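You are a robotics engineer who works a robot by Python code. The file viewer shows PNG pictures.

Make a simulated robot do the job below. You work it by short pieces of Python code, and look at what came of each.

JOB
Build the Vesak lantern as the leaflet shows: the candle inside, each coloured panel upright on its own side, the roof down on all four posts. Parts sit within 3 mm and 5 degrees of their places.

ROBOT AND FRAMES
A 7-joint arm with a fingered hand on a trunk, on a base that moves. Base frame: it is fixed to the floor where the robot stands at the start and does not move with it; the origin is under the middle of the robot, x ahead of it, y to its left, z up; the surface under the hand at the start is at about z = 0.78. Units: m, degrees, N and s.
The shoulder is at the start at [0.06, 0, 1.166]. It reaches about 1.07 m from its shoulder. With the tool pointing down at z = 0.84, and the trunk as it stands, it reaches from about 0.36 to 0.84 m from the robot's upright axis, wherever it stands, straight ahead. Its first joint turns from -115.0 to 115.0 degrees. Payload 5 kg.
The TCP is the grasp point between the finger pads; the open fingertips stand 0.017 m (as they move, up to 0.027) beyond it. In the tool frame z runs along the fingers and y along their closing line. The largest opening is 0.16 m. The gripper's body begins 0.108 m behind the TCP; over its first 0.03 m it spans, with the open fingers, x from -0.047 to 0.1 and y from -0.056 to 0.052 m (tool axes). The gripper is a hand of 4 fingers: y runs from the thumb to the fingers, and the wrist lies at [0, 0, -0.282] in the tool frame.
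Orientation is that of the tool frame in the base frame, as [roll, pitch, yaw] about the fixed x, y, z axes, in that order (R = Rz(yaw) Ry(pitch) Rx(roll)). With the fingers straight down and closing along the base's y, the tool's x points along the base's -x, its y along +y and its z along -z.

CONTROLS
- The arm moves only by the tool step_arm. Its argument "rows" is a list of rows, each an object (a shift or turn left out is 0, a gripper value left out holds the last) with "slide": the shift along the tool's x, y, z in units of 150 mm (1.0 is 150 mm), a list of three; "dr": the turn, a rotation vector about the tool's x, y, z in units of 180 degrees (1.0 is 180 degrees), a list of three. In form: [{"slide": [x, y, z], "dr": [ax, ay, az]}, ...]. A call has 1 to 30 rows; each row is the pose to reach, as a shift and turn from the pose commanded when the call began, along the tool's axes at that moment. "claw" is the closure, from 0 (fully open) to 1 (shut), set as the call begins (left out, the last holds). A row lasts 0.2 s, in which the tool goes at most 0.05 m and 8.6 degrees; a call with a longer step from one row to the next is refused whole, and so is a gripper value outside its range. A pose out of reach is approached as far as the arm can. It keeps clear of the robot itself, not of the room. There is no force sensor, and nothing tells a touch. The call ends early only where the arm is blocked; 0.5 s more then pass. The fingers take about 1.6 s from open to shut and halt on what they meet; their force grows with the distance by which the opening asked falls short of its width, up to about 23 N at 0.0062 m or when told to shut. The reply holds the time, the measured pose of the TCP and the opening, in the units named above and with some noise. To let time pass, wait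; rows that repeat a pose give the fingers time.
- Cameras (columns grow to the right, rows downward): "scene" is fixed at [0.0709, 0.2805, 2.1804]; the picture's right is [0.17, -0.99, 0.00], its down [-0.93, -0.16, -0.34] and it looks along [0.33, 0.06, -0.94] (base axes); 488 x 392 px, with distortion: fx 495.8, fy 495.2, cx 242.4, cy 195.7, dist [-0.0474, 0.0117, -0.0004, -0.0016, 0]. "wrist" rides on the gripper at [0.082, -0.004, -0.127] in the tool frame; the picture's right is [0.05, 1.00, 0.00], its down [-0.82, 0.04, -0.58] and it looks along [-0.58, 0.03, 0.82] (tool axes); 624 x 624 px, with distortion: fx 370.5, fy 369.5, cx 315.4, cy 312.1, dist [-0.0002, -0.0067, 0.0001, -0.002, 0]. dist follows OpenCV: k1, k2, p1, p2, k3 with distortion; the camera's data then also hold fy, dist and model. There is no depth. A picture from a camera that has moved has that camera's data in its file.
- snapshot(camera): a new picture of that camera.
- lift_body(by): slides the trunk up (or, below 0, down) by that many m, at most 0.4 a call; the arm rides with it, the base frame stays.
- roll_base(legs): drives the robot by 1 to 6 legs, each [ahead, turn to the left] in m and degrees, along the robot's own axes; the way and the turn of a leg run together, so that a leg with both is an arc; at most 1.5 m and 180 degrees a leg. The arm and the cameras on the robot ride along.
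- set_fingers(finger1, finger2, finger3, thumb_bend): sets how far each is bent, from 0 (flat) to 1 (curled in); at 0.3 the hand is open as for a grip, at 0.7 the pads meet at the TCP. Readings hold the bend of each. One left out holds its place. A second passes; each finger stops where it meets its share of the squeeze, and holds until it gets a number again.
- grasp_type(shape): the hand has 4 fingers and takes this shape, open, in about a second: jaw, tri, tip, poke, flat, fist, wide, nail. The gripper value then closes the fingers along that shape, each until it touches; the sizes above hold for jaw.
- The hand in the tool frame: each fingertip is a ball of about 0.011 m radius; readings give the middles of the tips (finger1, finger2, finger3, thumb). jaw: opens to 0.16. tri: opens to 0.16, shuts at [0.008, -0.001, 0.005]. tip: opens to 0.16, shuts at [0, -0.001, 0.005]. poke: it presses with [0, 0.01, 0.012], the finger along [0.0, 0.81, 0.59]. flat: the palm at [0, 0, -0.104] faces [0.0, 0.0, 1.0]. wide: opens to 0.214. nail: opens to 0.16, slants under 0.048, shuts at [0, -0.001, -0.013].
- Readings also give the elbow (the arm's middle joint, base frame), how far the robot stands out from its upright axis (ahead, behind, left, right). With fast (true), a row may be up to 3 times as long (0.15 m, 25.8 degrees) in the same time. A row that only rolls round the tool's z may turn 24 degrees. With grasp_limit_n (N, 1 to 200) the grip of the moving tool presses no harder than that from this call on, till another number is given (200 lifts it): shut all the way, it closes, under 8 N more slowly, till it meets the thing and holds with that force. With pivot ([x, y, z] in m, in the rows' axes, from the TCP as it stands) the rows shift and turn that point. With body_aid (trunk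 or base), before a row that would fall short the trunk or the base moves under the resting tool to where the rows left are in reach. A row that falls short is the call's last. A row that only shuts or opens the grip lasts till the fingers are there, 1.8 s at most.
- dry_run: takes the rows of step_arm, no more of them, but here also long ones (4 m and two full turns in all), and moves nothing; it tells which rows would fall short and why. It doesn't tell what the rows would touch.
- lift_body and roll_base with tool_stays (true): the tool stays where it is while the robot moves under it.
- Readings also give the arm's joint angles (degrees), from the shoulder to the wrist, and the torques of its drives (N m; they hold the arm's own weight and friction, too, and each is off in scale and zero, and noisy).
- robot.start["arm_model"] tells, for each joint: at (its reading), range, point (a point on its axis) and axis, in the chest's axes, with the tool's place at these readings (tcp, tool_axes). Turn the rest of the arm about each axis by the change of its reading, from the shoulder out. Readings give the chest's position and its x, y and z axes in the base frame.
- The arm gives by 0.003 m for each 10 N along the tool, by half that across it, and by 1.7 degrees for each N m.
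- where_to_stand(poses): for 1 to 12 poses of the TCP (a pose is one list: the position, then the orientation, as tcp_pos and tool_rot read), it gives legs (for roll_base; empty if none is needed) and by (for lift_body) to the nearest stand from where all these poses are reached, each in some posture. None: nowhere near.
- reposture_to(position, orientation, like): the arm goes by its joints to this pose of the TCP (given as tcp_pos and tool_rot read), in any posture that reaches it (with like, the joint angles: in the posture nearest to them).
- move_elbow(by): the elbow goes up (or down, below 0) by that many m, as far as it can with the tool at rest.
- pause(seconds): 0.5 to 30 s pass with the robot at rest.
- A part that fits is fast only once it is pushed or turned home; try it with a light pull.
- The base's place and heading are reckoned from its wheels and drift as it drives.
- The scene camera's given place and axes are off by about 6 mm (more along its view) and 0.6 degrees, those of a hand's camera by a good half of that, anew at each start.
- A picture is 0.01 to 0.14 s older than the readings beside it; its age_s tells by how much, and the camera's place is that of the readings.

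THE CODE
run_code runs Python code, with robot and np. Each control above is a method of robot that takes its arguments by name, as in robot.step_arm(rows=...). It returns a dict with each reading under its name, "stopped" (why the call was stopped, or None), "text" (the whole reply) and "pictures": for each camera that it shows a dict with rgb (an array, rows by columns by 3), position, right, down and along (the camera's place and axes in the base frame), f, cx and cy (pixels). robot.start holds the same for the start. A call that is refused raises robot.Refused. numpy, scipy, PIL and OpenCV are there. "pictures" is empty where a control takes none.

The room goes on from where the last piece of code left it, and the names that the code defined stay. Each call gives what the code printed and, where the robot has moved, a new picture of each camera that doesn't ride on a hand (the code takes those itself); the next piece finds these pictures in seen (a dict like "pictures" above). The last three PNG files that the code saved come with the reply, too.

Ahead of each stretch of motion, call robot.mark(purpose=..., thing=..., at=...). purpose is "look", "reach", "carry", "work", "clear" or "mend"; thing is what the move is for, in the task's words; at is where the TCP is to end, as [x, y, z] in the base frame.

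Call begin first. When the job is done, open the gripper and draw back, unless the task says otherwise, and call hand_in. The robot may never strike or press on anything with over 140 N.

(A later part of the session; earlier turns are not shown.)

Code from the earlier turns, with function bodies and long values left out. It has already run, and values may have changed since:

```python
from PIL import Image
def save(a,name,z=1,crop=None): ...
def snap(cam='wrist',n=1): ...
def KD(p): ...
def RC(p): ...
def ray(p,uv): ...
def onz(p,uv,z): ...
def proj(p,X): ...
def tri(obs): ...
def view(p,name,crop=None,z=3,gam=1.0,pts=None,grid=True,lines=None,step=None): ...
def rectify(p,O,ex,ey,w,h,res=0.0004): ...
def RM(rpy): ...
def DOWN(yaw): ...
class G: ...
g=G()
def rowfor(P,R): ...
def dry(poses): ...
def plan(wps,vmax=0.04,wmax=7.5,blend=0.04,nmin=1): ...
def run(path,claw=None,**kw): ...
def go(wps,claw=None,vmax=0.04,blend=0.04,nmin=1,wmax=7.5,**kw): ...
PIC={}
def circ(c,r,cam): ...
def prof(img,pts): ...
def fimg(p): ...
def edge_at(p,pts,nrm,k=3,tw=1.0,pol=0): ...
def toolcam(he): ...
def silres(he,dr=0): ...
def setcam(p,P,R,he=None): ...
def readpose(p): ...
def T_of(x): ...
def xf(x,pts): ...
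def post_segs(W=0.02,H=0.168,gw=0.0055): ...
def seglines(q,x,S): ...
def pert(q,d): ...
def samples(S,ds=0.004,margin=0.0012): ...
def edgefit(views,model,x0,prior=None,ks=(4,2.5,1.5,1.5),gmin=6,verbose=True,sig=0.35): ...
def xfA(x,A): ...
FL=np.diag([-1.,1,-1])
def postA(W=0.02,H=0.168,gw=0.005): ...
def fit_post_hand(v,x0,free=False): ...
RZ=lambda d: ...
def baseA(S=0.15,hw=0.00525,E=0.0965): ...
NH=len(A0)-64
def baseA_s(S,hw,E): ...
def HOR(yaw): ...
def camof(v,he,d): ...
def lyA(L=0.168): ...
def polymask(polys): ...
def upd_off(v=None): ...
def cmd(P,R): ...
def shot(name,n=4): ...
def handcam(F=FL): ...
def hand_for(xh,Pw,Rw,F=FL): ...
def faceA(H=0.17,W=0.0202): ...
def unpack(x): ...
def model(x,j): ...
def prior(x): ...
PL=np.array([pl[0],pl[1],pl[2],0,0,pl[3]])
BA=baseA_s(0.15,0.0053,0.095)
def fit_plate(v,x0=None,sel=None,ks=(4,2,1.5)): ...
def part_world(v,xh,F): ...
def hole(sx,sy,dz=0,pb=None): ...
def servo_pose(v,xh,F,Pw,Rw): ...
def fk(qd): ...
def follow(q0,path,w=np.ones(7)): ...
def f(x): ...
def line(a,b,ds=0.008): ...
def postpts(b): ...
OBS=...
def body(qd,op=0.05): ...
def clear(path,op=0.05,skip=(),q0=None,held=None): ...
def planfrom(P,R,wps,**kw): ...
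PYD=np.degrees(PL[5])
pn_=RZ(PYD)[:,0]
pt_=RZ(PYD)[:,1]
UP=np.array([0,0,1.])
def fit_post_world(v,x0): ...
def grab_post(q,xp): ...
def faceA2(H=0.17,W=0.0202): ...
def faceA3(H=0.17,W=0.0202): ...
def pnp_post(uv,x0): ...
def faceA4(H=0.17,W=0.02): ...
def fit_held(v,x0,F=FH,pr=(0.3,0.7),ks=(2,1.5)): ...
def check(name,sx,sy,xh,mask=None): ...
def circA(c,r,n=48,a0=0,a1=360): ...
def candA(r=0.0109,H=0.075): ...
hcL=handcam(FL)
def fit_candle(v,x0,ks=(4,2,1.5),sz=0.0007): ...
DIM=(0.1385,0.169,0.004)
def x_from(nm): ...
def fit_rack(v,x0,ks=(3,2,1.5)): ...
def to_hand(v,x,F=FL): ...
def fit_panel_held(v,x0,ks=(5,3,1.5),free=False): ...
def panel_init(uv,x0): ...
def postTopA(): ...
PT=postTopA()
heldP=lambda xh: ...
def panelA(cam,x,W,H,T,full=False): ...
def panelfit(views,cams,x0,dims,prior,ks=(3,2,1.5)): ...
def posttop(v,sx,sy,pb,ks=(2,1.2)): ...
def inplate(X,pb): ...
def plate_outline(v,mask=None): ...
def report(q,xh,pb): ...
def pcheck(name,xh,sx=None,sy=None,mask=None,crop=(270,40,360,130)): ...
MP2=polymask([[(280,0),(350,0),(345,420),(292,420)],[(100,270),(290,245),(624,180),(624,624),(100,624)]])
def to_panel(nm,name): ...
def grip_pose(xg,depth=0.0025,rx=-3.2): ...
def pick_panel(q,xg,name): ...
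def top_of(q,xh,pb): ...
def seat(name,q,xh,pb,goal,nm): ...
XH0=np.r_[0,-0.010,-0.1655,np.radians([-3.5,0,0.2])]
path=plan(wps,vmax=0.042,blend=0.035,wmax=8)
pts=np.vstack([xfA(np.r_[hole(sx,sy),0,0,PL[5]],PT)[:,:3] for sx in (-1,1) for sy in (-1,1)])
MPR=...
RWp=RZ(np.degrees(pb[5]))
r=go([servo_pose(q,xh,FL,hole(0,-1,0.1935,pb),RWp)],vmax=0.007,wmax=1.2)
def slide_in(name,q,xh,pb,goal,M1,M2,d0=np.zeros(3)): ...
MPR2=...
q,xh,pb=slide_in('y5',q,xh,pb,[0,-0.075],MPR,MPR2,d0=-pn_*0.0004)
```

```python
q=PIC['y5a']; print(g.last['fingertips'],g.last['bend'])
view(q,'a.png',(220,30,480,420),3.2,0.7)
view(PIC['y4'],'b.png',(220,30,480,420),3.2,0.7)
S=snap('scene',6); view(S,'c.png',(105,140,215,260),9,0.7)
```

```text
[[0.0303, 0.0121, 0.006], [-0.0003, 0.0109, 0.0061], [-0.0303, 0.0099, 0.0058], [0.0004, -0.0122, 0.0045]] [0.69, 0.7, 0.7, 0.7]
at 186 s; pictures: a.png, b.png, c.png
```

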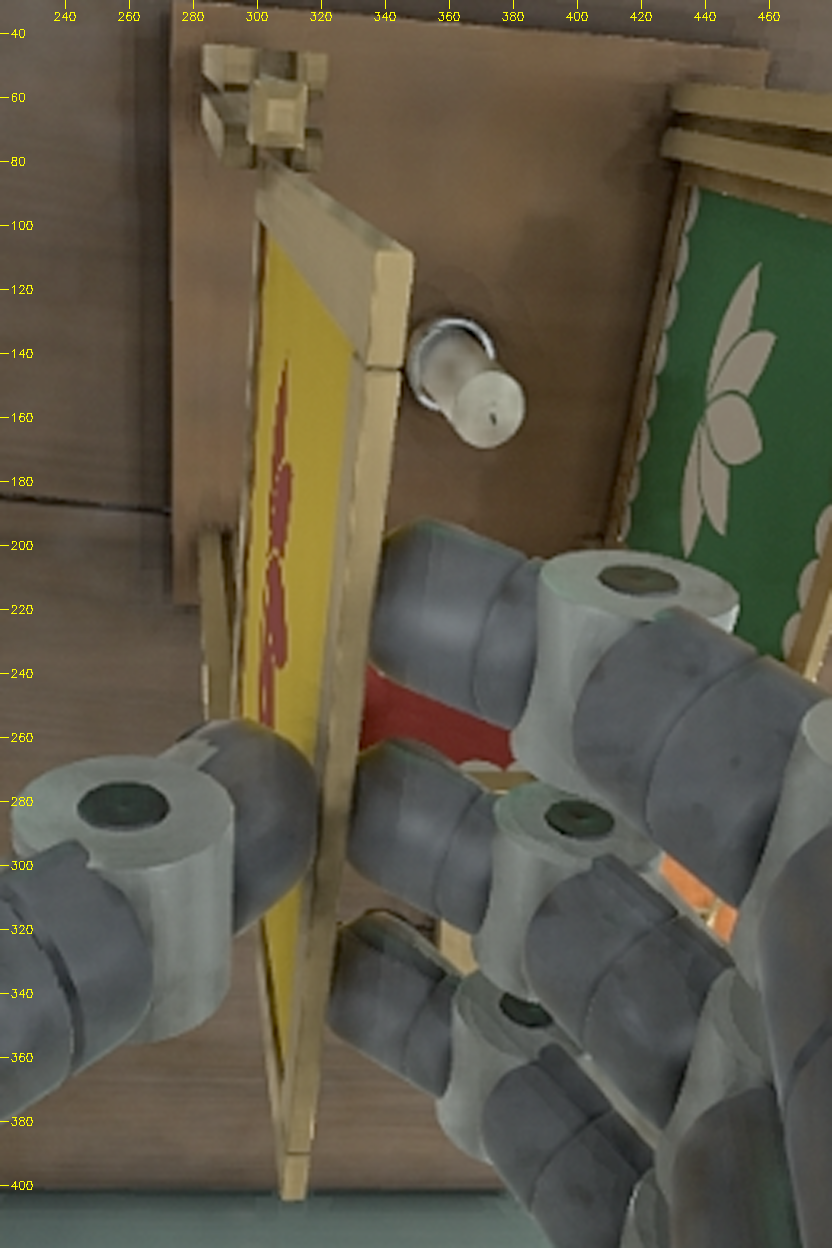

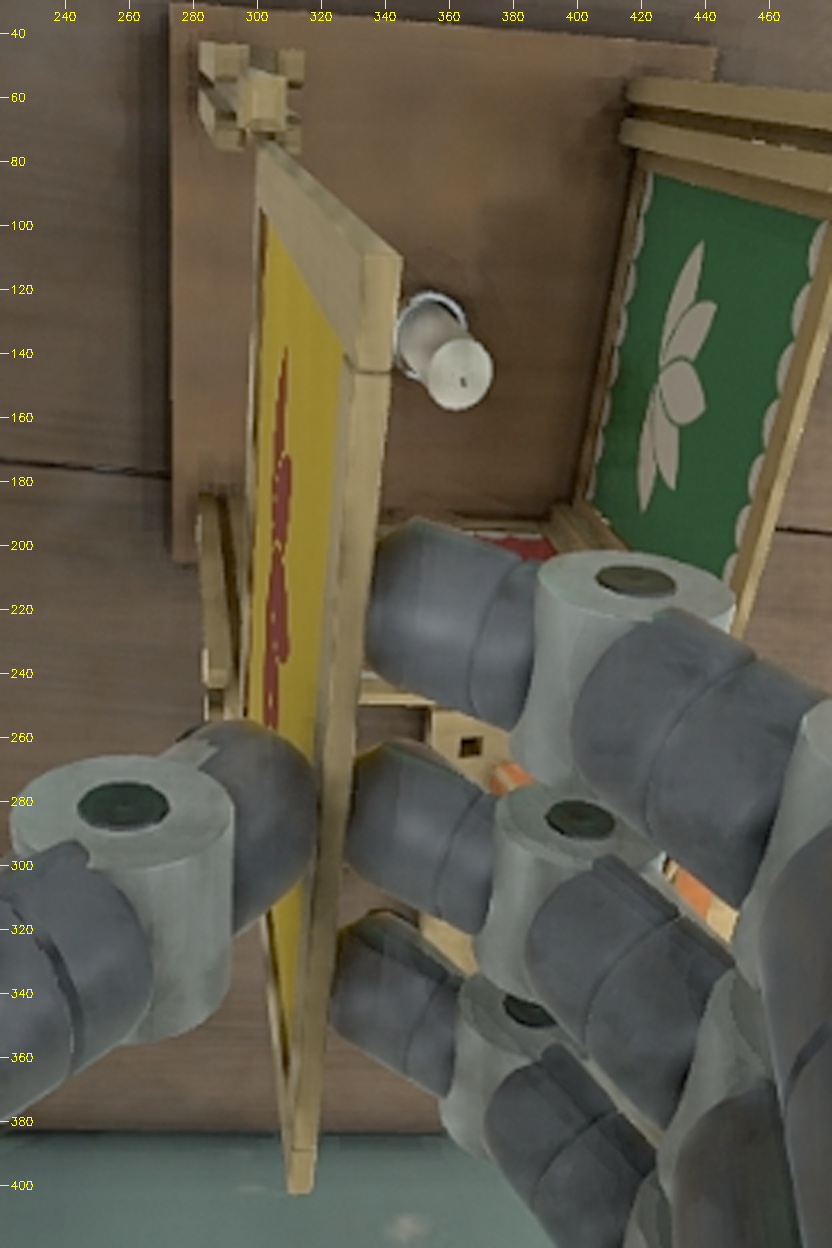

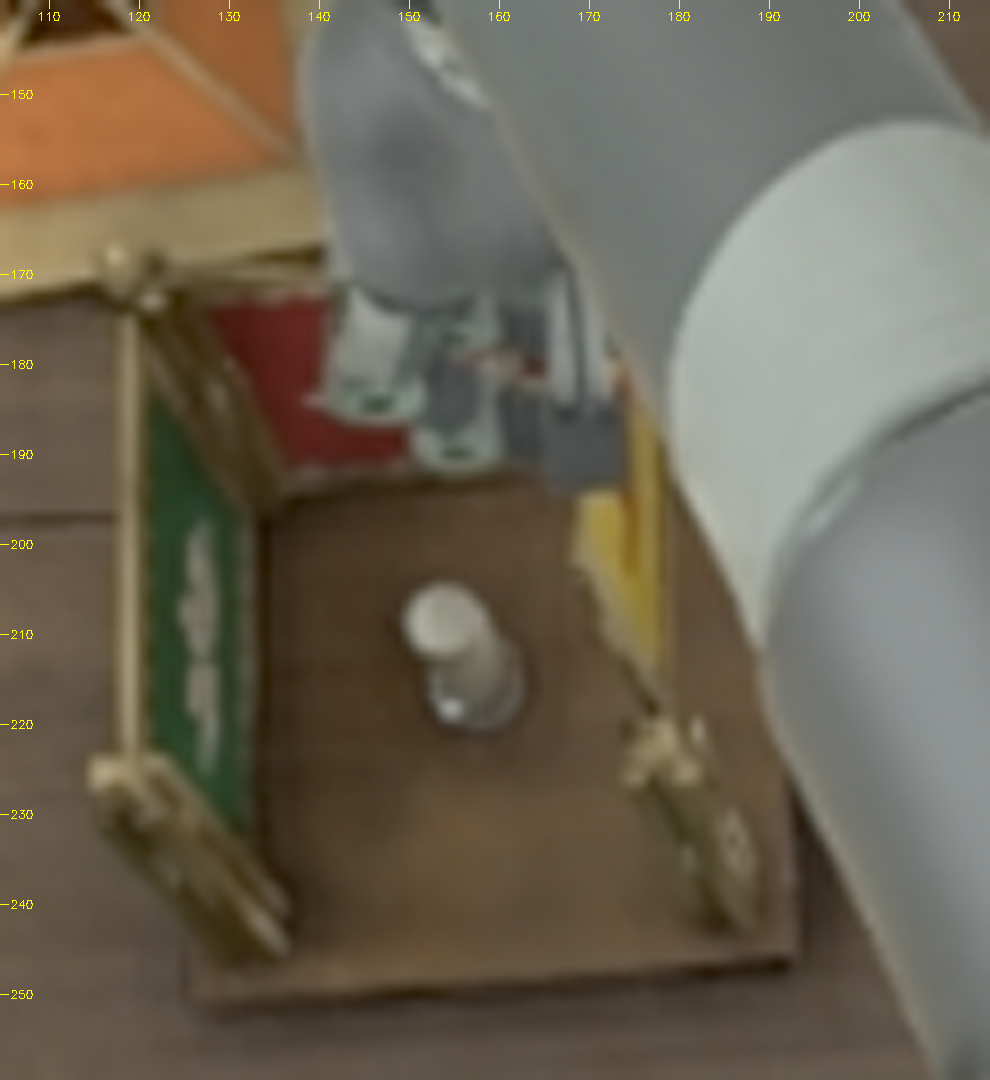

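```python
def panelA2(x0):
    A=panelA(hcL,x0,*DIM); w=DIM[0]/2
    B=samples([((-w+0.012,-0.002,0),(w-0.004,-0.002,0))],0.005); B=np.c_[B,np.zeros(len(B))]
    return np.vstack([A,B])
def refit(v,x0,nobottom=True):
    A=panelA2(x0)
    keep=~((A[:,2]<0.03)&(A[:,0]<-0.06)) if nobottom else np.ones(len(A),bool)
    A=A[keep]; v['mask']=polymask([[(270,262),(290,252),(312,260),(320,275),(318,305),(300,318),(270,330)]])
    x=edgefit([v],lambda x,i:(hcL,xfA(x,A)),x0,ks=(1.5,1.2),gmin=4); del v['mask']; print(x[:3],np.degrees(x[3:]).round(2),'top',xf(x,[0,0,0.169]),np.degrees(g.sd[3:]).round(2)); return x,A
x4,A=refit(PIC['y4'],panel_init([(302.5,73.3),(339,109.3),(313.5,402.8)],XH0),False)
report(PIC['y4'],x4,plate_outline(PIC['y4'],MPR))
x5=panel_init([(302,75.5),(343,108.2),(311.3,404.7)],x4); print(x5[:3],np.degrees(x5[3:]))
x5,A=refit(q,x5); pb=plate_outline(q,MPR); report(q,x5,pb); print(inplate(posttop(q,-1,-1,pb),pb))
PF=np.vstack([samples([((-.01,sy*.01,0),(-.01,sy*.01,.17)),((-.01,sy*.0024,0.006),(-.01,sy*.0024,.164))],0.01) for sy in (-1,1)])
view(q,'a.png',(270,180,330,270),11,0.7,pts=np.vstack([proj(hcL,xfA(x5,A)[:,:3]),proj(q,xfA(np.r_[hole(1,-1,0,pb),0,0,pb[5]],PF)[:,:3])]))
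view(q,'b.png',(280,60,360,410),3.5,0.7,pts=proj(hcL,xfA(x5,A)[:,:3]))
```

```text
n [82] med abs px [0.09]
[ 0.0001 -0.0156 -0.1655] [-5.8  -0.11 -0.4 ] top [[-0.0002  0.0015  0.0027]] [0.03 0.03 0.03]
n [34] med abs px [0.09]
corners in plate frame mm: near-cam [-68.6 -75.1 194.4] far [ 69.9 -75.2 194.9] top centre [  0.1 -74.6 363.6]
[ 0.0011 -0.0169 -0.1641] [-6.2741 -0.6046 -1.3893]
n [70] med abs px [0.11]
[ 0.0032 -0.0165 -0.1652] [-6.14 -1.22 -1.5 ] top [[-0.0004  0.0015  0.0028]] [0.04 0.05 0.04]
n [34] med abs px [0.17]
corners in plate frame mm: near-cam [-65.6 -74.9 147.8] far [ 72.8 -77.6 150.8] top centre [ -0.1 -74.8 318.2]
[-74.8 -75.4 170. ]
at 186 s; pictures: a.png, b.png
```

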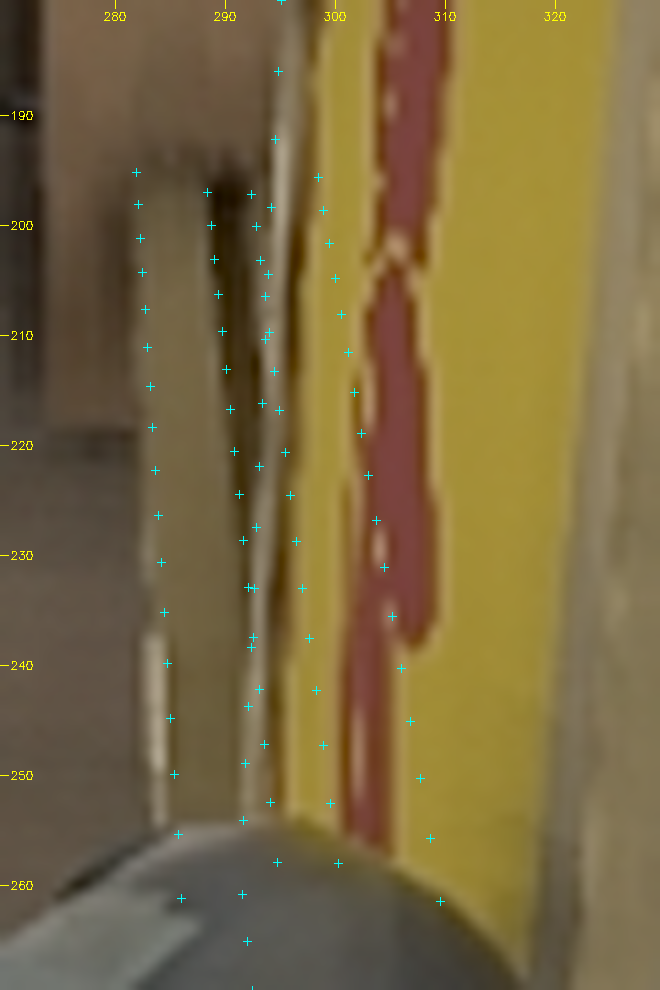

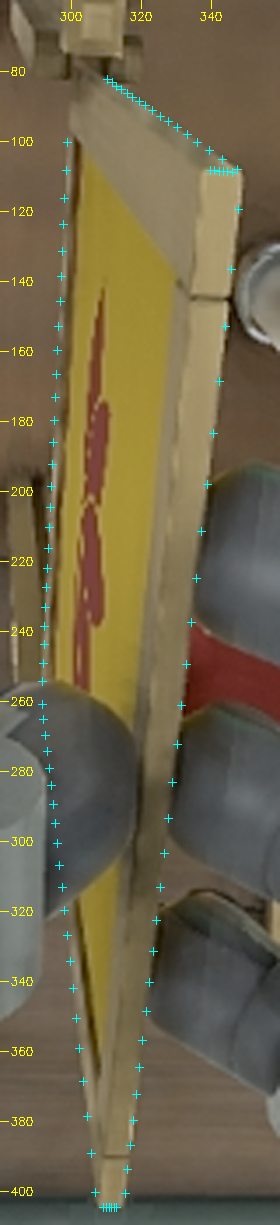

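```python
ims=[]
for nm in ('y3','y4','y5a'):
    v=PIC[nm]; pb_=plate_outline(v,MPR); X=np.r_[hole(1,-1,0,pb_),0,0,pb_[5]]
    view(v,'t.png',(272,180,312,265),10,0.7,pts=np.vstack([proj(v,xfA(X,PF)[:,:3]),proj(v,xfA(X,PT)[:,:3])])); ims.append(np.array(Image.open('t.png')))
Image.fromarray(np.hstack(ims)).save('a.png')
v=PIC['r6']; pb_=plate_outline(v,MP2); X=np.r_[hole(1,-1,0,pb_),0,0,pb_[5]]
view(v,'b.png',(280,370,350,455),10,0.7,pts=proj(v,xfA(X,PT)[:,:3]))
v=PIC['y5a']; pb_=plate_outline(v,MPR); X=np.r_[hole(-1,-1,0,pb_),0,0,pb_[5]]
view(v,'c.png',(275,35,335,105),14,0.6,pts=proj(v,xfA(X,PT)[:,:3]))
```

```text
n [34] med abs px [0.1]
n [34] med abs px [0.09]
n [34] med abs px [0.17]
n [25] med abs px [0.08]
n [34] med abs px [0.17]
at 186 s; pictures: a.png, b.png, c.png
```

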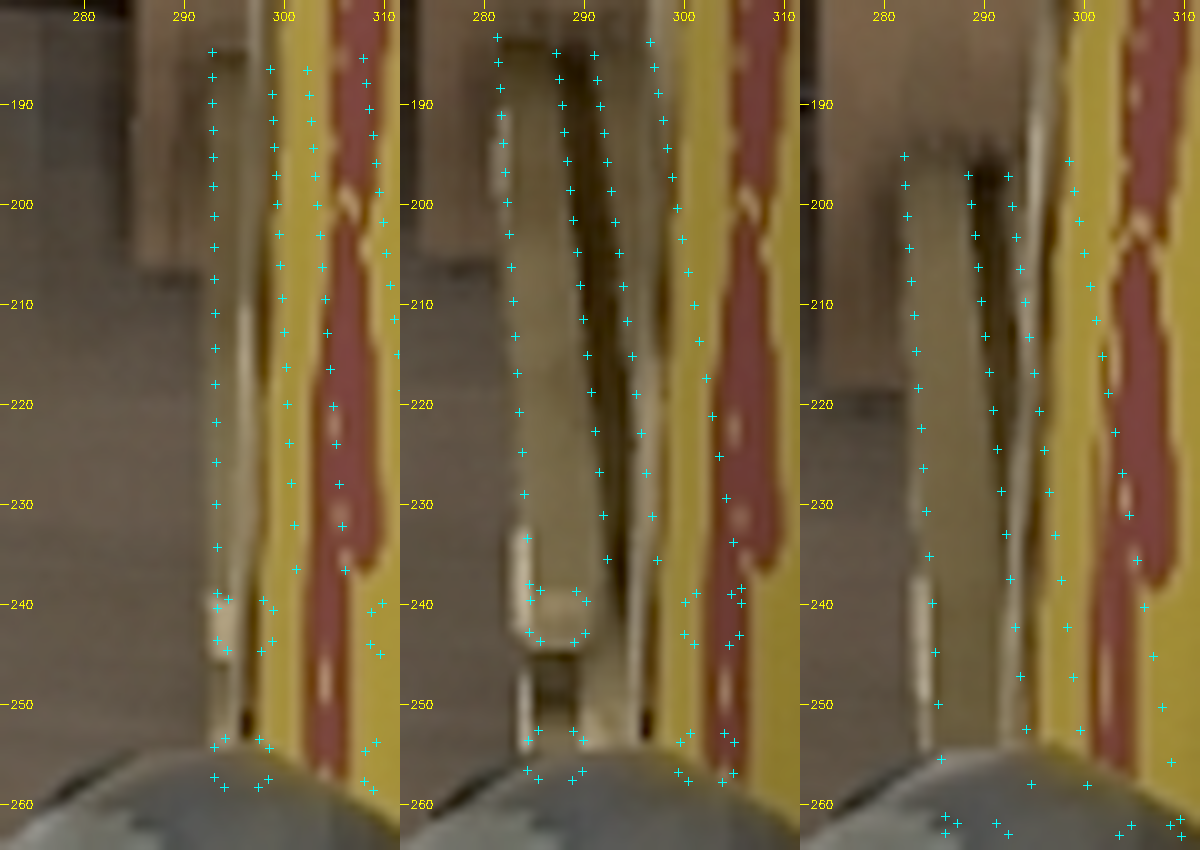

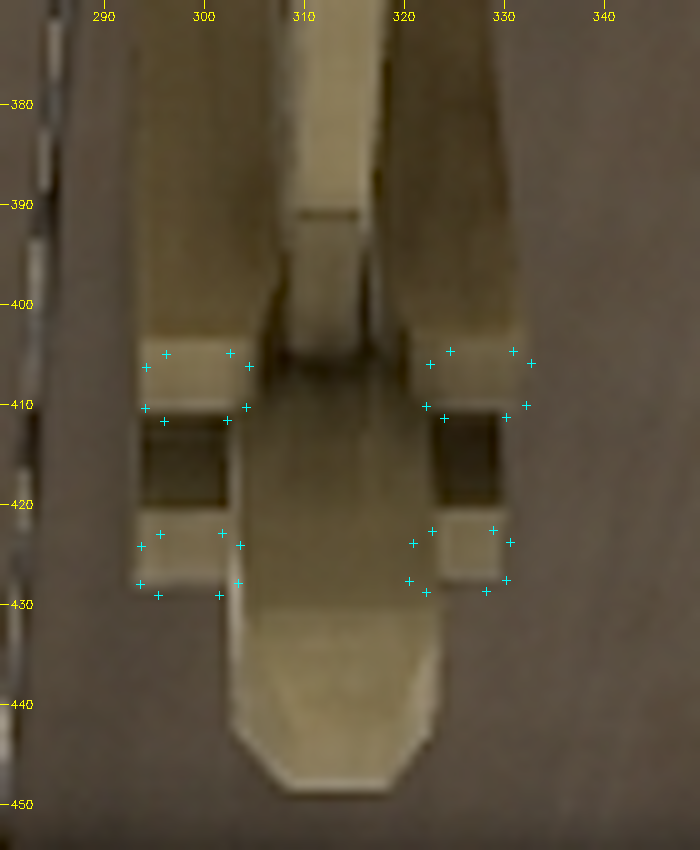

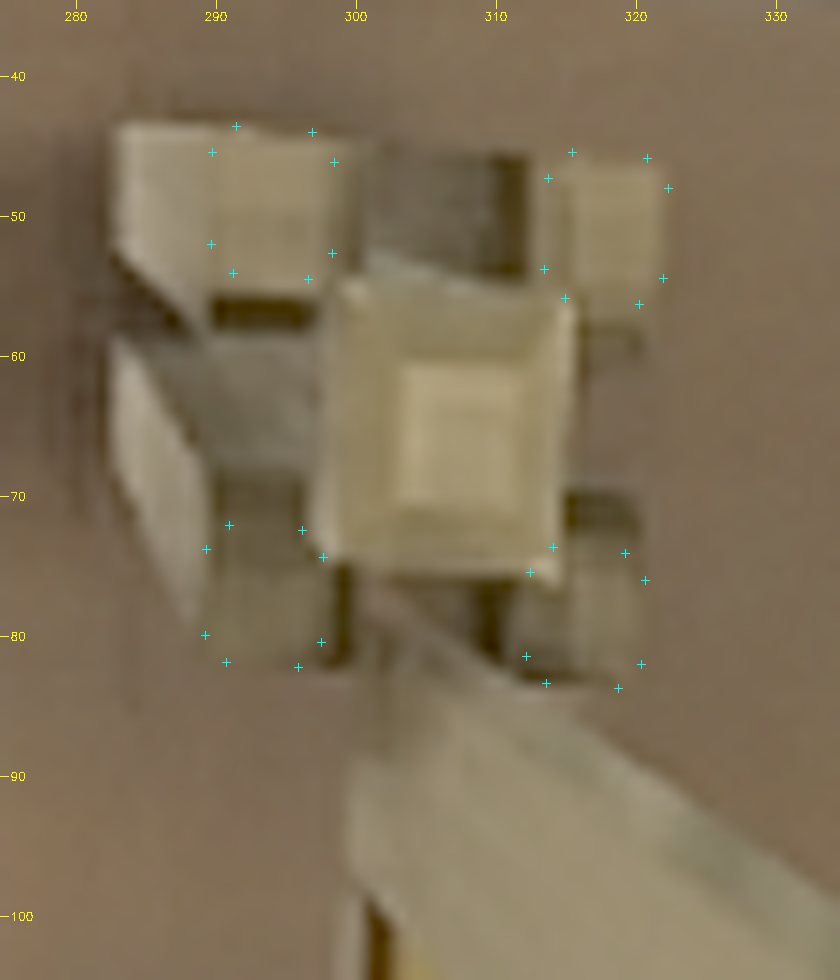

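```python
x5m=x5.copy(); x5m[4]=np.radians(-1.0); x5m[0]=0.0026; x5m[5]=np.radians(-1.1)
r=go([servo_pose(q,x5m,FL,hole(0,-1,0.140,pb),RZ(np.degrees(pb[5])))],vmax=0.005,wmax=0.7); print(r['joint torques'],r['fingertips'])
q=shot('y7',2)
x7,A=refit(q,x5); x7,A=refit(q,x7); pb=plate_outline(q,MPR); report(q,x7,pb); print(inplate(posttop(q,-1,-1,pb),pb))
view(q,'a.png',(270,180,330,270),10,0.7,pts=np.vstack([proj(hcL,xfA(x7,A)[:,:3]),proj(q,xfA(np.r_[hole(1,-1,0,pb),0,0,pb[5]],PF)[:,:3])]))
view(q,'b.png',(270,35,370,410),3.4,0.7,pts=proj(hcL,xfA(x7,A)[:,:3]))
view(q,'c.png',(275,35,355,120),11,0.6)
```

```text
t 187.0 cmd [0.4775 0.5093 1.1085] err mm [-1.3  3.1  0.2] deg [-0.01  0.17 -0.35] w 0.0 stopped None
[1.22, -16.87, 2.84, -12.63, 0.72, -0.02, 0.2] [[0.0303, 0.0121, 0.006], [-0.0003, 0.0109, 0.0061], [-0.0303, 0.0099, 0.0058], [0.0004, -0.0122, 0.0045]]
y7 at [0.4762 0.5116 1.1081] off mm [-1.3  2.3 -0.4] deg [-0.04  0.2  -0.3 ]
n [77] med abs px [0.14]
[ 0.0042 -0.0157 -0.1656] [-5.85 -1.55 -1.14] top [[-0.0004  0.0015  0.0024]] [0.03 0.05 0.03]
n [75] med abs px [0.12]
[ 0.0043 -0.0156 -0.1656] [-5.81 -1.58 -1.11] top [[-0.0004  0.0015  0.0024]] [0.02 0.05 0.04]
n [32] med abs px [0.2]
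corners in plate frame mm: near-cam [-68.9 -73.3 139.7] far [ 69.6 -73.9 140.2] top centre [ -0.3 -74.4 308.9]
[-74.9 -75.2 170. ]
at 187 s; pictures: scene, a.png, b.png, c.png
```

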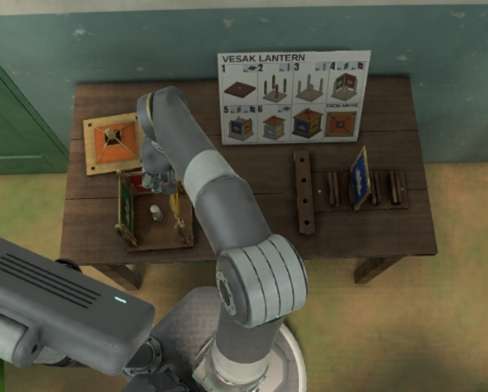

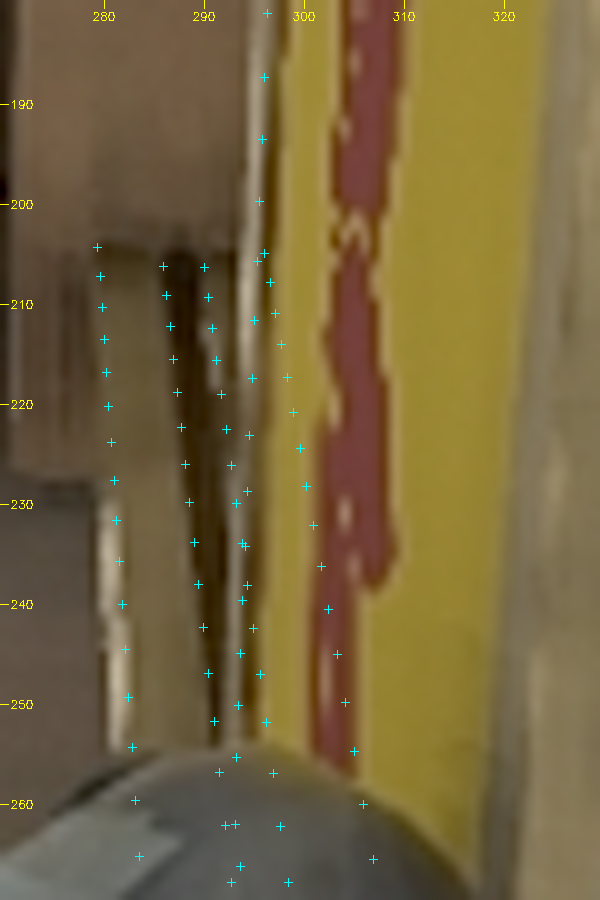

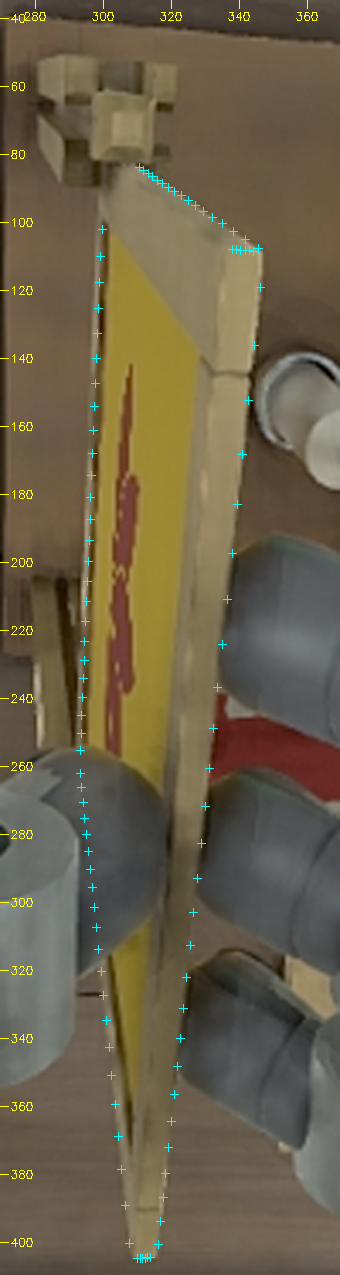

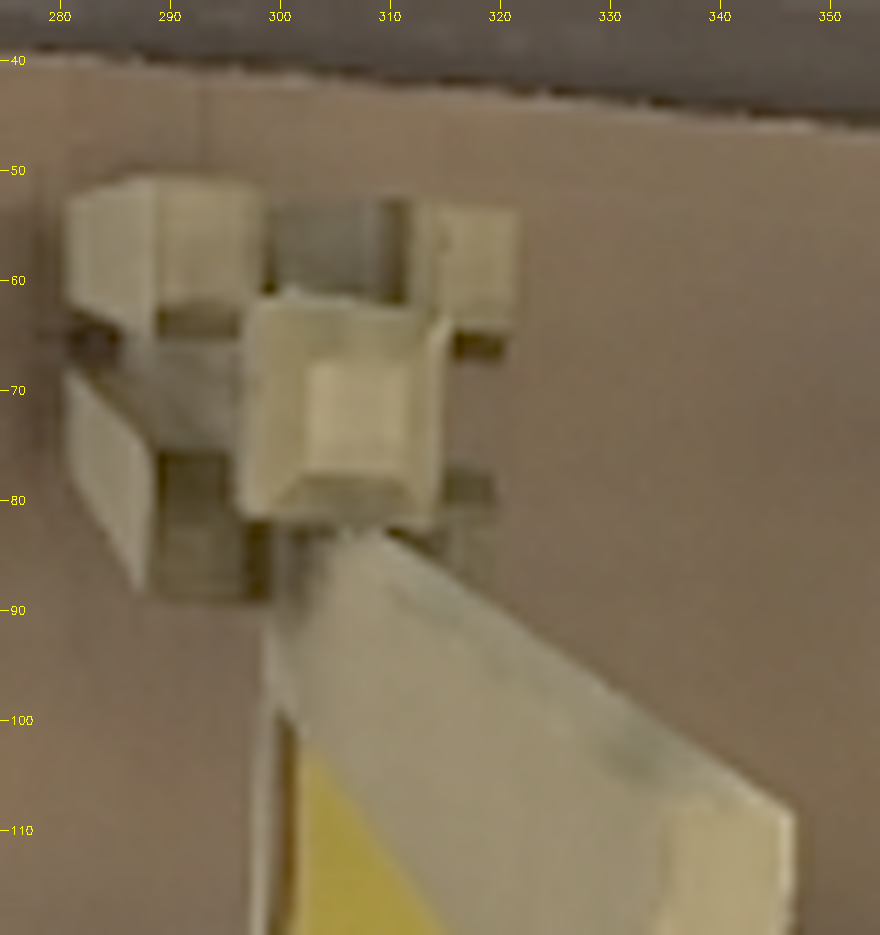

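```python
r=go([(g.P-pt_*0.0006-UP*0.05,g.R)],vmax=0.013); print(r['joint torques'],r['fingertips'])
q=shot('y8',2)
x8,A=refit(q,x7); x8,A=refit(q,x8); pb=plate_outline(q,MPR); report(q,x8,pb)
view(q,'a.png',(270,180,330,270),10,0.7,pts=np.vstack([proj(hcL,xfA(x8,A)[:,:3]),proj(q,xfA(np.r_[hole(1,-1,0,pb),0,0,pb[5]],PF)[:,:3])]))
view(q,'b.png',(250,25,450,415),3.3,0.7,pts=proj(hcL,xfA(x8,A)[::2,:3]))
```

```text
t 188.5 cmd [0.4776 0.5087 1.0585] err mm [-0.2  1.   1. ] deg [-0.01  0.17 -0.35] w 0.0 stopped None
[1.89, -19.01, 3.29, -12.68, 0.83, -0.03, 0.17] [[0.0303, 0.0121, 0.006], [-0.0003, 0.0109, 0.0061], [-0.0303, 0.0099, 0.0058], [0.0004, -0.0122, 0.0045]]
y8 at [0.4775 0.5088 1.0587] off mm [-0.2  0.1  0.2] deg [-0.02  0.24 -0.36]
n [72] med abs px [0.16]
[ 0.0047 -0.0152 -0.1658] [-5.65 -1.72 -1.14] top [[-0.0004  0.0014  0.0023]] [0.03 0.07 0.04]
n [71] med abs px [0.15]
[ 0.0045 -0.0152 -0.1658] [-5.64 -1.67 -1.12] top [[-0.0004  0.0014  0.0023]] [0.03 0.06 0.04]
n [30] med abs px [0.2]
corners in plate frame mm: near-cam [-68.8 -73.7  90. ] far [ 69.7 -74.1  90.7] top centre [ -0.4 -75.3 259.3]
at 188 s; pictures: scene, a.png, b.png
```

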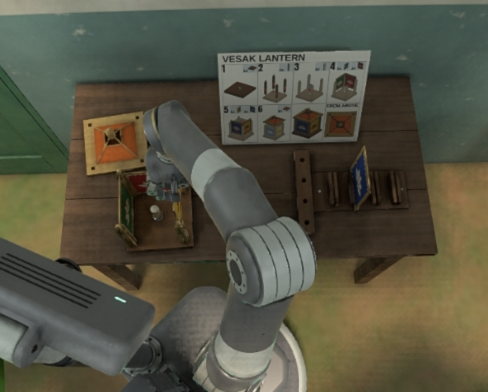

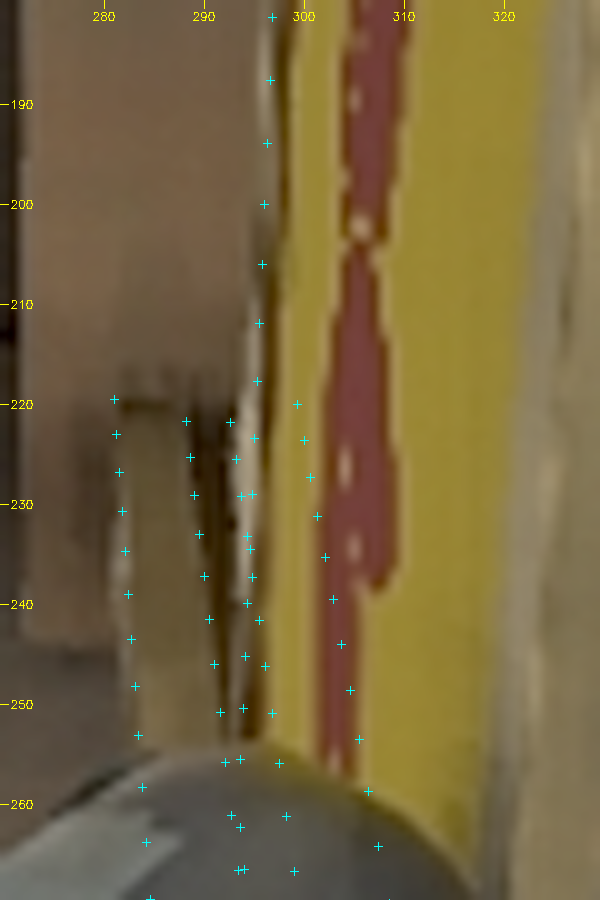

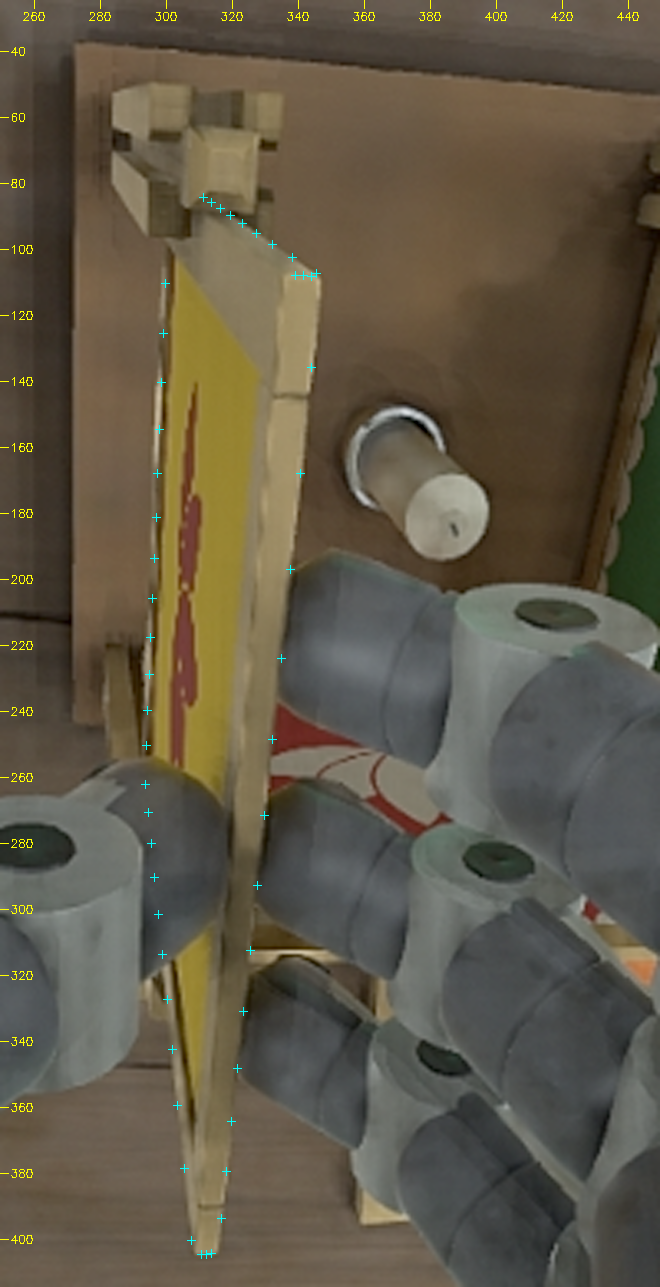

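```python
print(OBS['redL'].shape, OBS['redL'].min(0),OBS['redL'].max(0)); print(OBS['roof'].min(0),OBS['roof'].max(0))
```

```text
(198, 3) [0.5154 0.5365 0.802 ] [0.5474 0.6677 0.972 ]
[0.672 0.772 0.78 ] [0.672 0.772 0.88 ]
at 188 s; pictures: none, as the robot has not moved
```

```python
robot.mark(purpose='carry',thing='yellow panel',at=(g.P-UP*0.092).round(3).tolist())
t_=top_of(q,x8,pb); print(t_); h=t_[2]-0.169
d=RZ(PYD)@((np.r_[0,-0.075,0]-t_)*[1,1,0])*0.6
r=go([(g.P+d-UP*(h-0.011),g.R)],vmax=0.02)
q,xh,pb=pcheck('y8b',x8,None,None,MPR2,crop=(260,30,400,170))
xr,A=refit(q,x8); report(q,xr,pb)
view(q,'a.png',None,2,0.7)
```

```text
[-0.0004 -0.0753  0.2593]
t 190.0 cmd [0.4778 0.509  0.9792] err mm [ 0.3  1.7 -0.6] deg [-0.04  0.26 -0.35] w 0.0 stopped None
y8b at [0.4783 0.5105 0.9787] off mm [ 0.5  1.6 -0.5] deg [-0.07  0.25 -0.3 ]
held [ 0.0032 -0.0163 -0.1654] [-6.03 -1.07 -1.03] top [[0.     0.0014 0.0026]]
n [29] med abs px [0.2]
plate [ 0.6 -0.4 -0. ] [1.59, -23.82, 3.97, -10.84, 0.64, -0.1, 0.23]
corners in plate frame mm: near-cam [-68.9 -74.4  10.8] far [ 69.6 -74.7  10.1] top centre [  1.3 -74.6 179.4]
n [63] med abs px [0.17]
[ 0.0043 -0.0154 -0.1658] [-5.74 -1.54 -1.12] top [[-0.0002  0.0015  0.0023]] [0.03 0.08 0.04]
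corners in plate frame mm: near-cam [-67.8 -73.3  10. ] far [ 70.7 -73.9  10.3] top centre [  1.  -74.5 179.1]
at 190 s; pictures: scene, y8b.png, a.png
```

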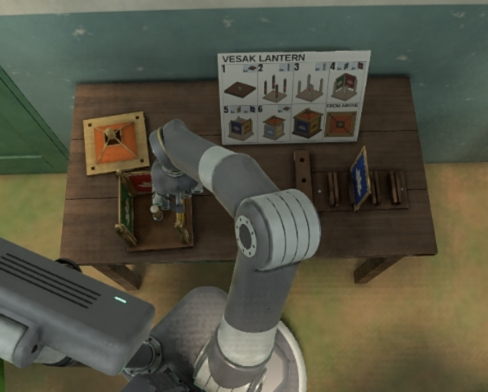

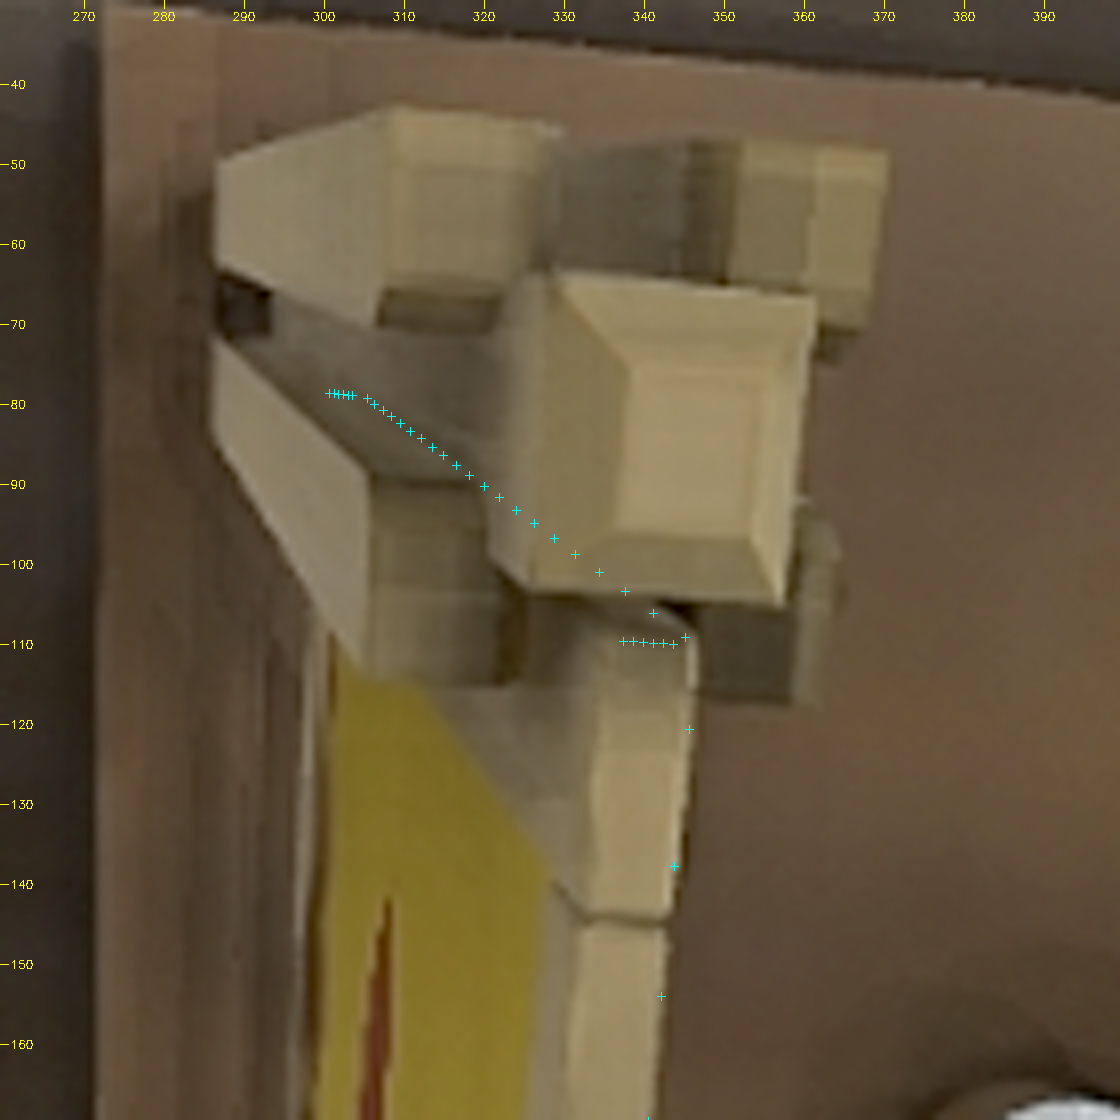

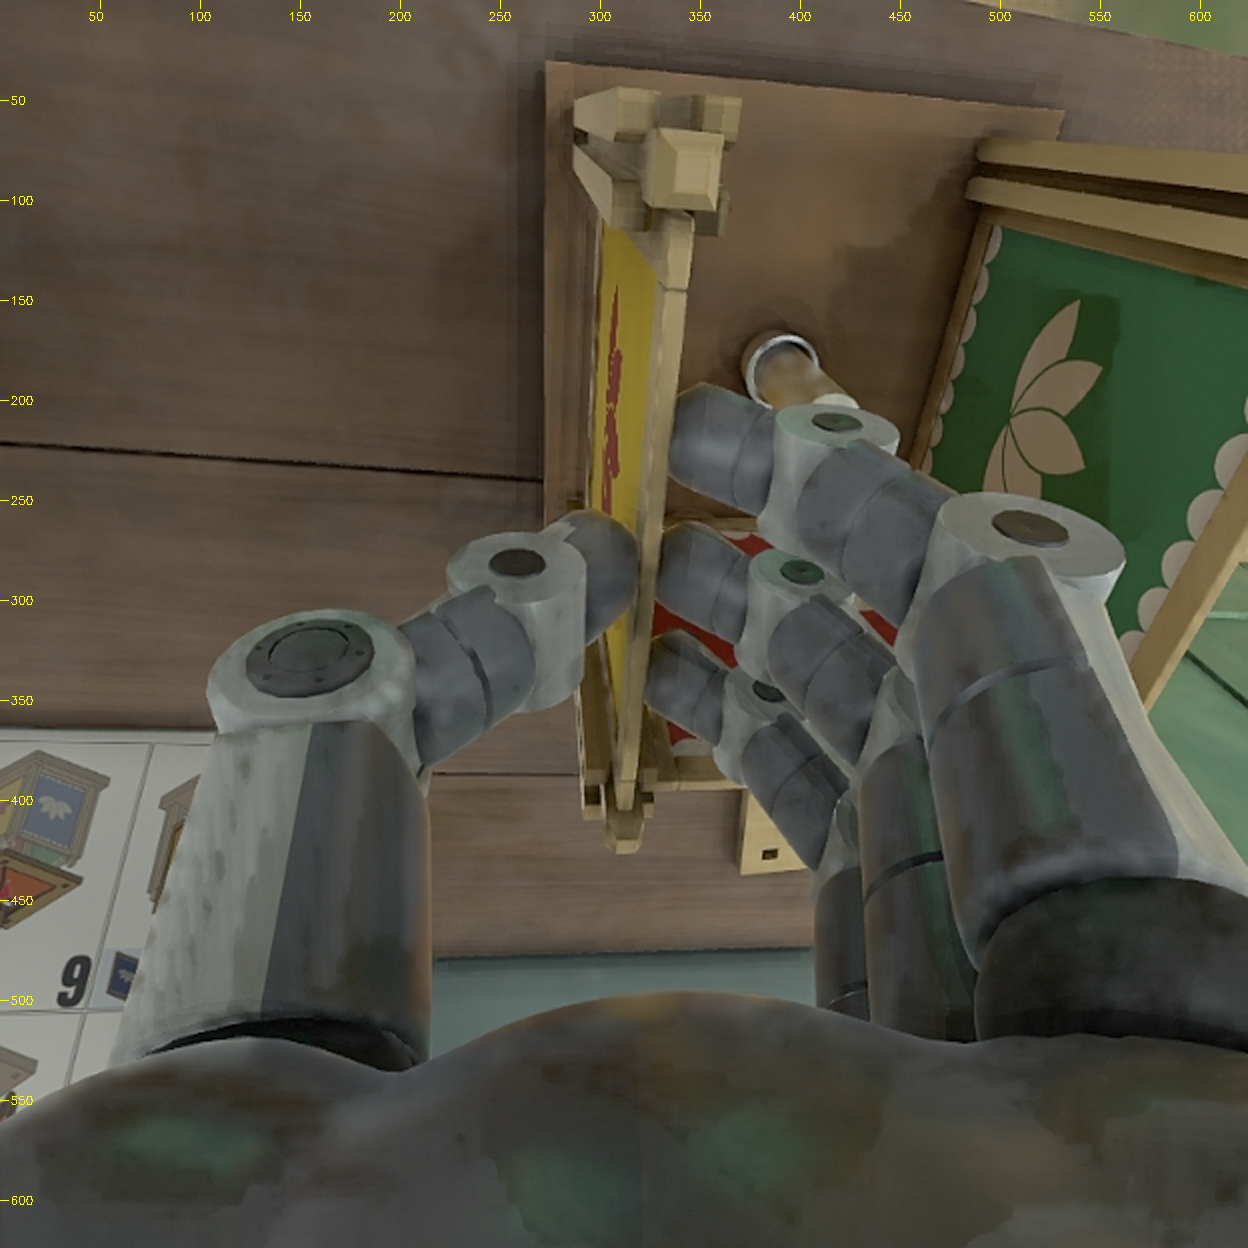

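```python
q=seat('y9',q,xr,pb,[0,-0.075],'yellow')
pb=plate_outline(q,MPR2); xs,A=refit(q,xr); report(q,xs,pb); print(pb)
```

```text
t 191.2 cmd [0.4773 0.5085 0.9666] err mm [-1.2  2.   0.3] deg [-0.01  0.17 -0.35] w 0.0 stopped None
[0.81, -23.0, 4.01, -10.51, 0.44, 0.06, 0.19]
t 192.5 cmd [0.4773 0.5085 0.9666] err mm [-1.   2.1  0.2] deg [-0.01  0.17 -0.35] w 0.0195 stopped None
y9 at [0.4769 0.51   0.967 ] off mm [-0.4  1.4  0.4] deg [ 0.01  0.2  -0.32]
n [29] med abs px [0.18]
n [69] med abs px [0.15]
[ 0.003  -0.0162 -0.1658] [-6.13 -1.19 -0.85] top [[-0.0005  0.0019  0.0022]] [0.03 0.1  0.04]
corners in plate frame mm: near-cam [-70.4 -74.6  -1.4] far [ 68.1 -74.6  -1.7] top centre [ -0.7 -74.6 167.4]
[0.4591 0.584  0.802  0.     0.     0.2393]
at 193 s; pictures: scene, a.png
```

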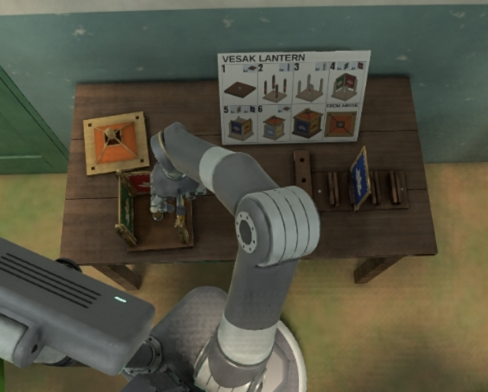

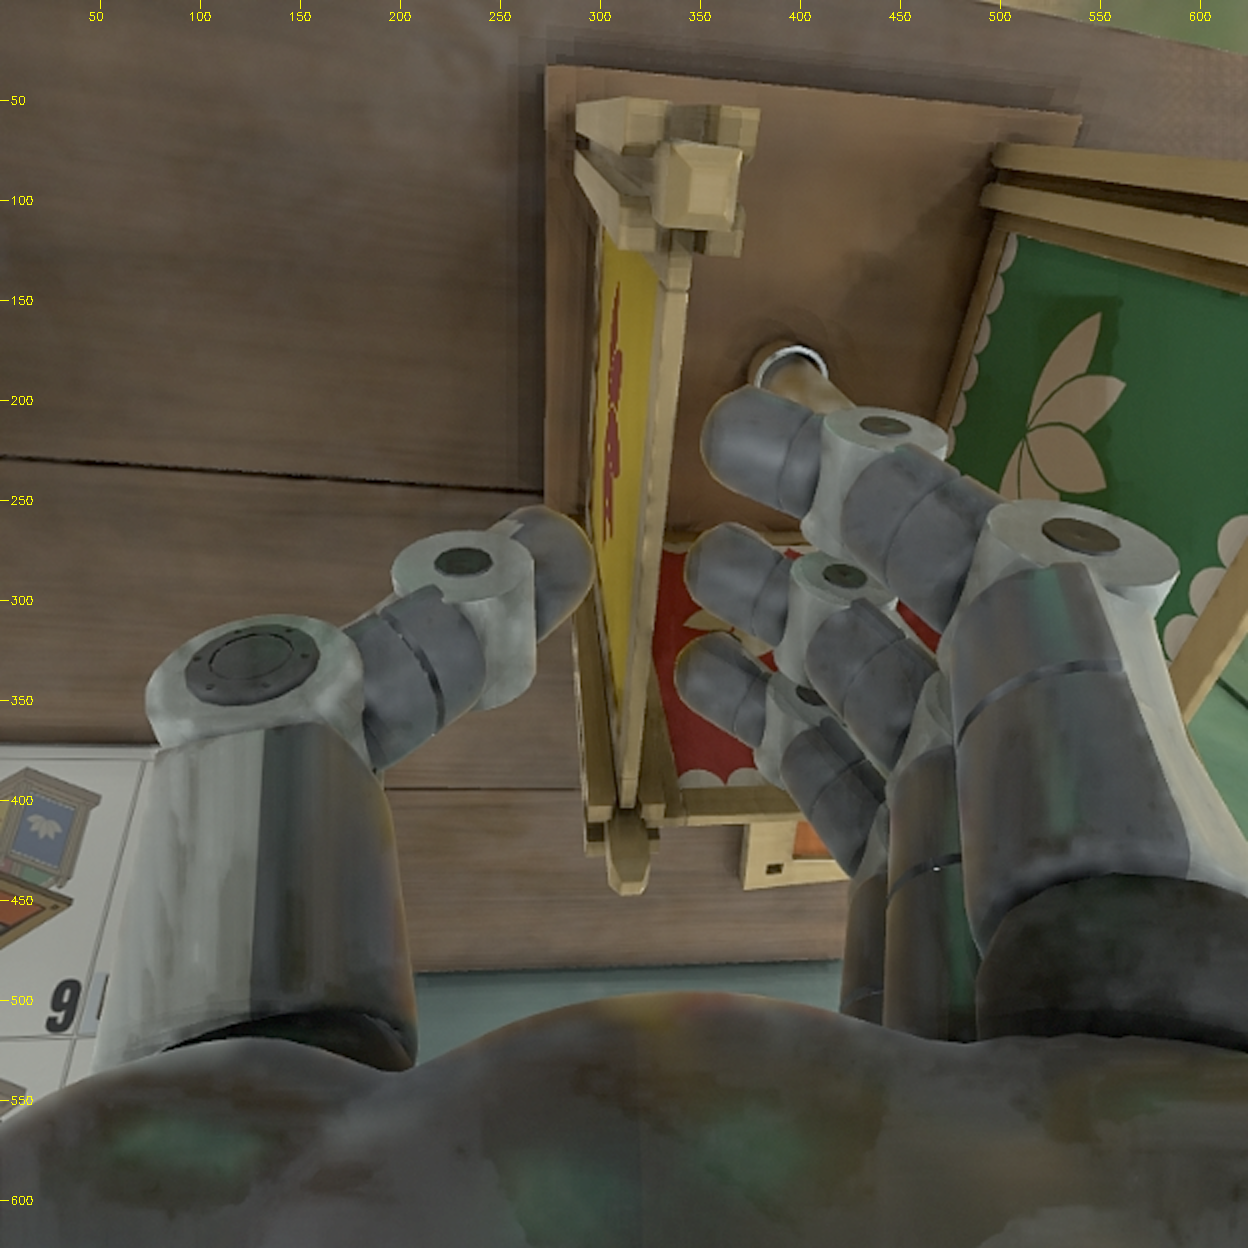

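```python
OBS['yellowL']=np.vstack([line(hole(-0.9,-1,z),hole(0.9,-1,z),0.008) for z in np.linspace(0,0.17,11)])
print(OBS['yellowL'].shape)
x0=x_from('blue'); P,R=grip_pose(x0); print(P,x0)
print(dry([(g.P*[1,1,0]+UP*1.045,g.R),(P*[1,1,0]+UP*1.04,R),(P,R)]))
```

```text
(198, 3)
[0.6376 0.0273 0.952 ] [0.6364 0.0331 0.7856 0.0373 0.0073 0.1868]
every row is in reach
fingertips at the last pose, as now bent (base frame): [[0.602, 0.044, 0.945], [0.632, 0.049, 0.946], [0.661, 0.055, 0.946], [0.64, 0.007, 0.945]]
at 193 s; pictures: scene
```

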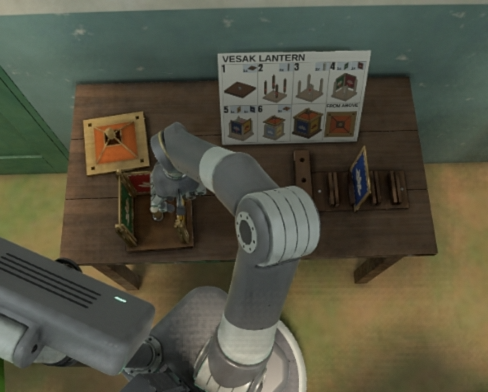

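```python
q,xg=to_panel('blue','bl1')
```

```text
16 rows; {'blue': (0.02, 'fing', 15), 'NR': (0.021, 'fing', 0), 'FR': (0.026, 'fing', 0), 'redL': (0.032, 'fing', 0), 'yellowL': (0.005, 'fing', 0), 'axis': (0.371, 0)}
  end q [  17.   45.   40.   82.  -48.   76. -131.] elbow [0.28  0.078 1.418] limit margin [ 95.  38.  88.  27. 116.  85.  41.]
t 196.2 cmd [0.6391 0.0263 0.992 ] err mm [-3.9  0.  -3.2] deg [0.13 0.24 0.05] w 0.0196 stopped None
[16.8, 44.8, 38.7, 83.3, -47.2, 75.0, -131.2]
bl1 at [0.6353 0.0264 0.9887] off mm [-3.8  0.1 -3.4] deg [0.12 0.29 0.05]
top [[0.6383 0.0272 0.955 ]] was [[0.6377 0.0268 0.9545]] [ 1.524   0.2547 10.8917]
at 196 s; pictures: scene, a.png
```

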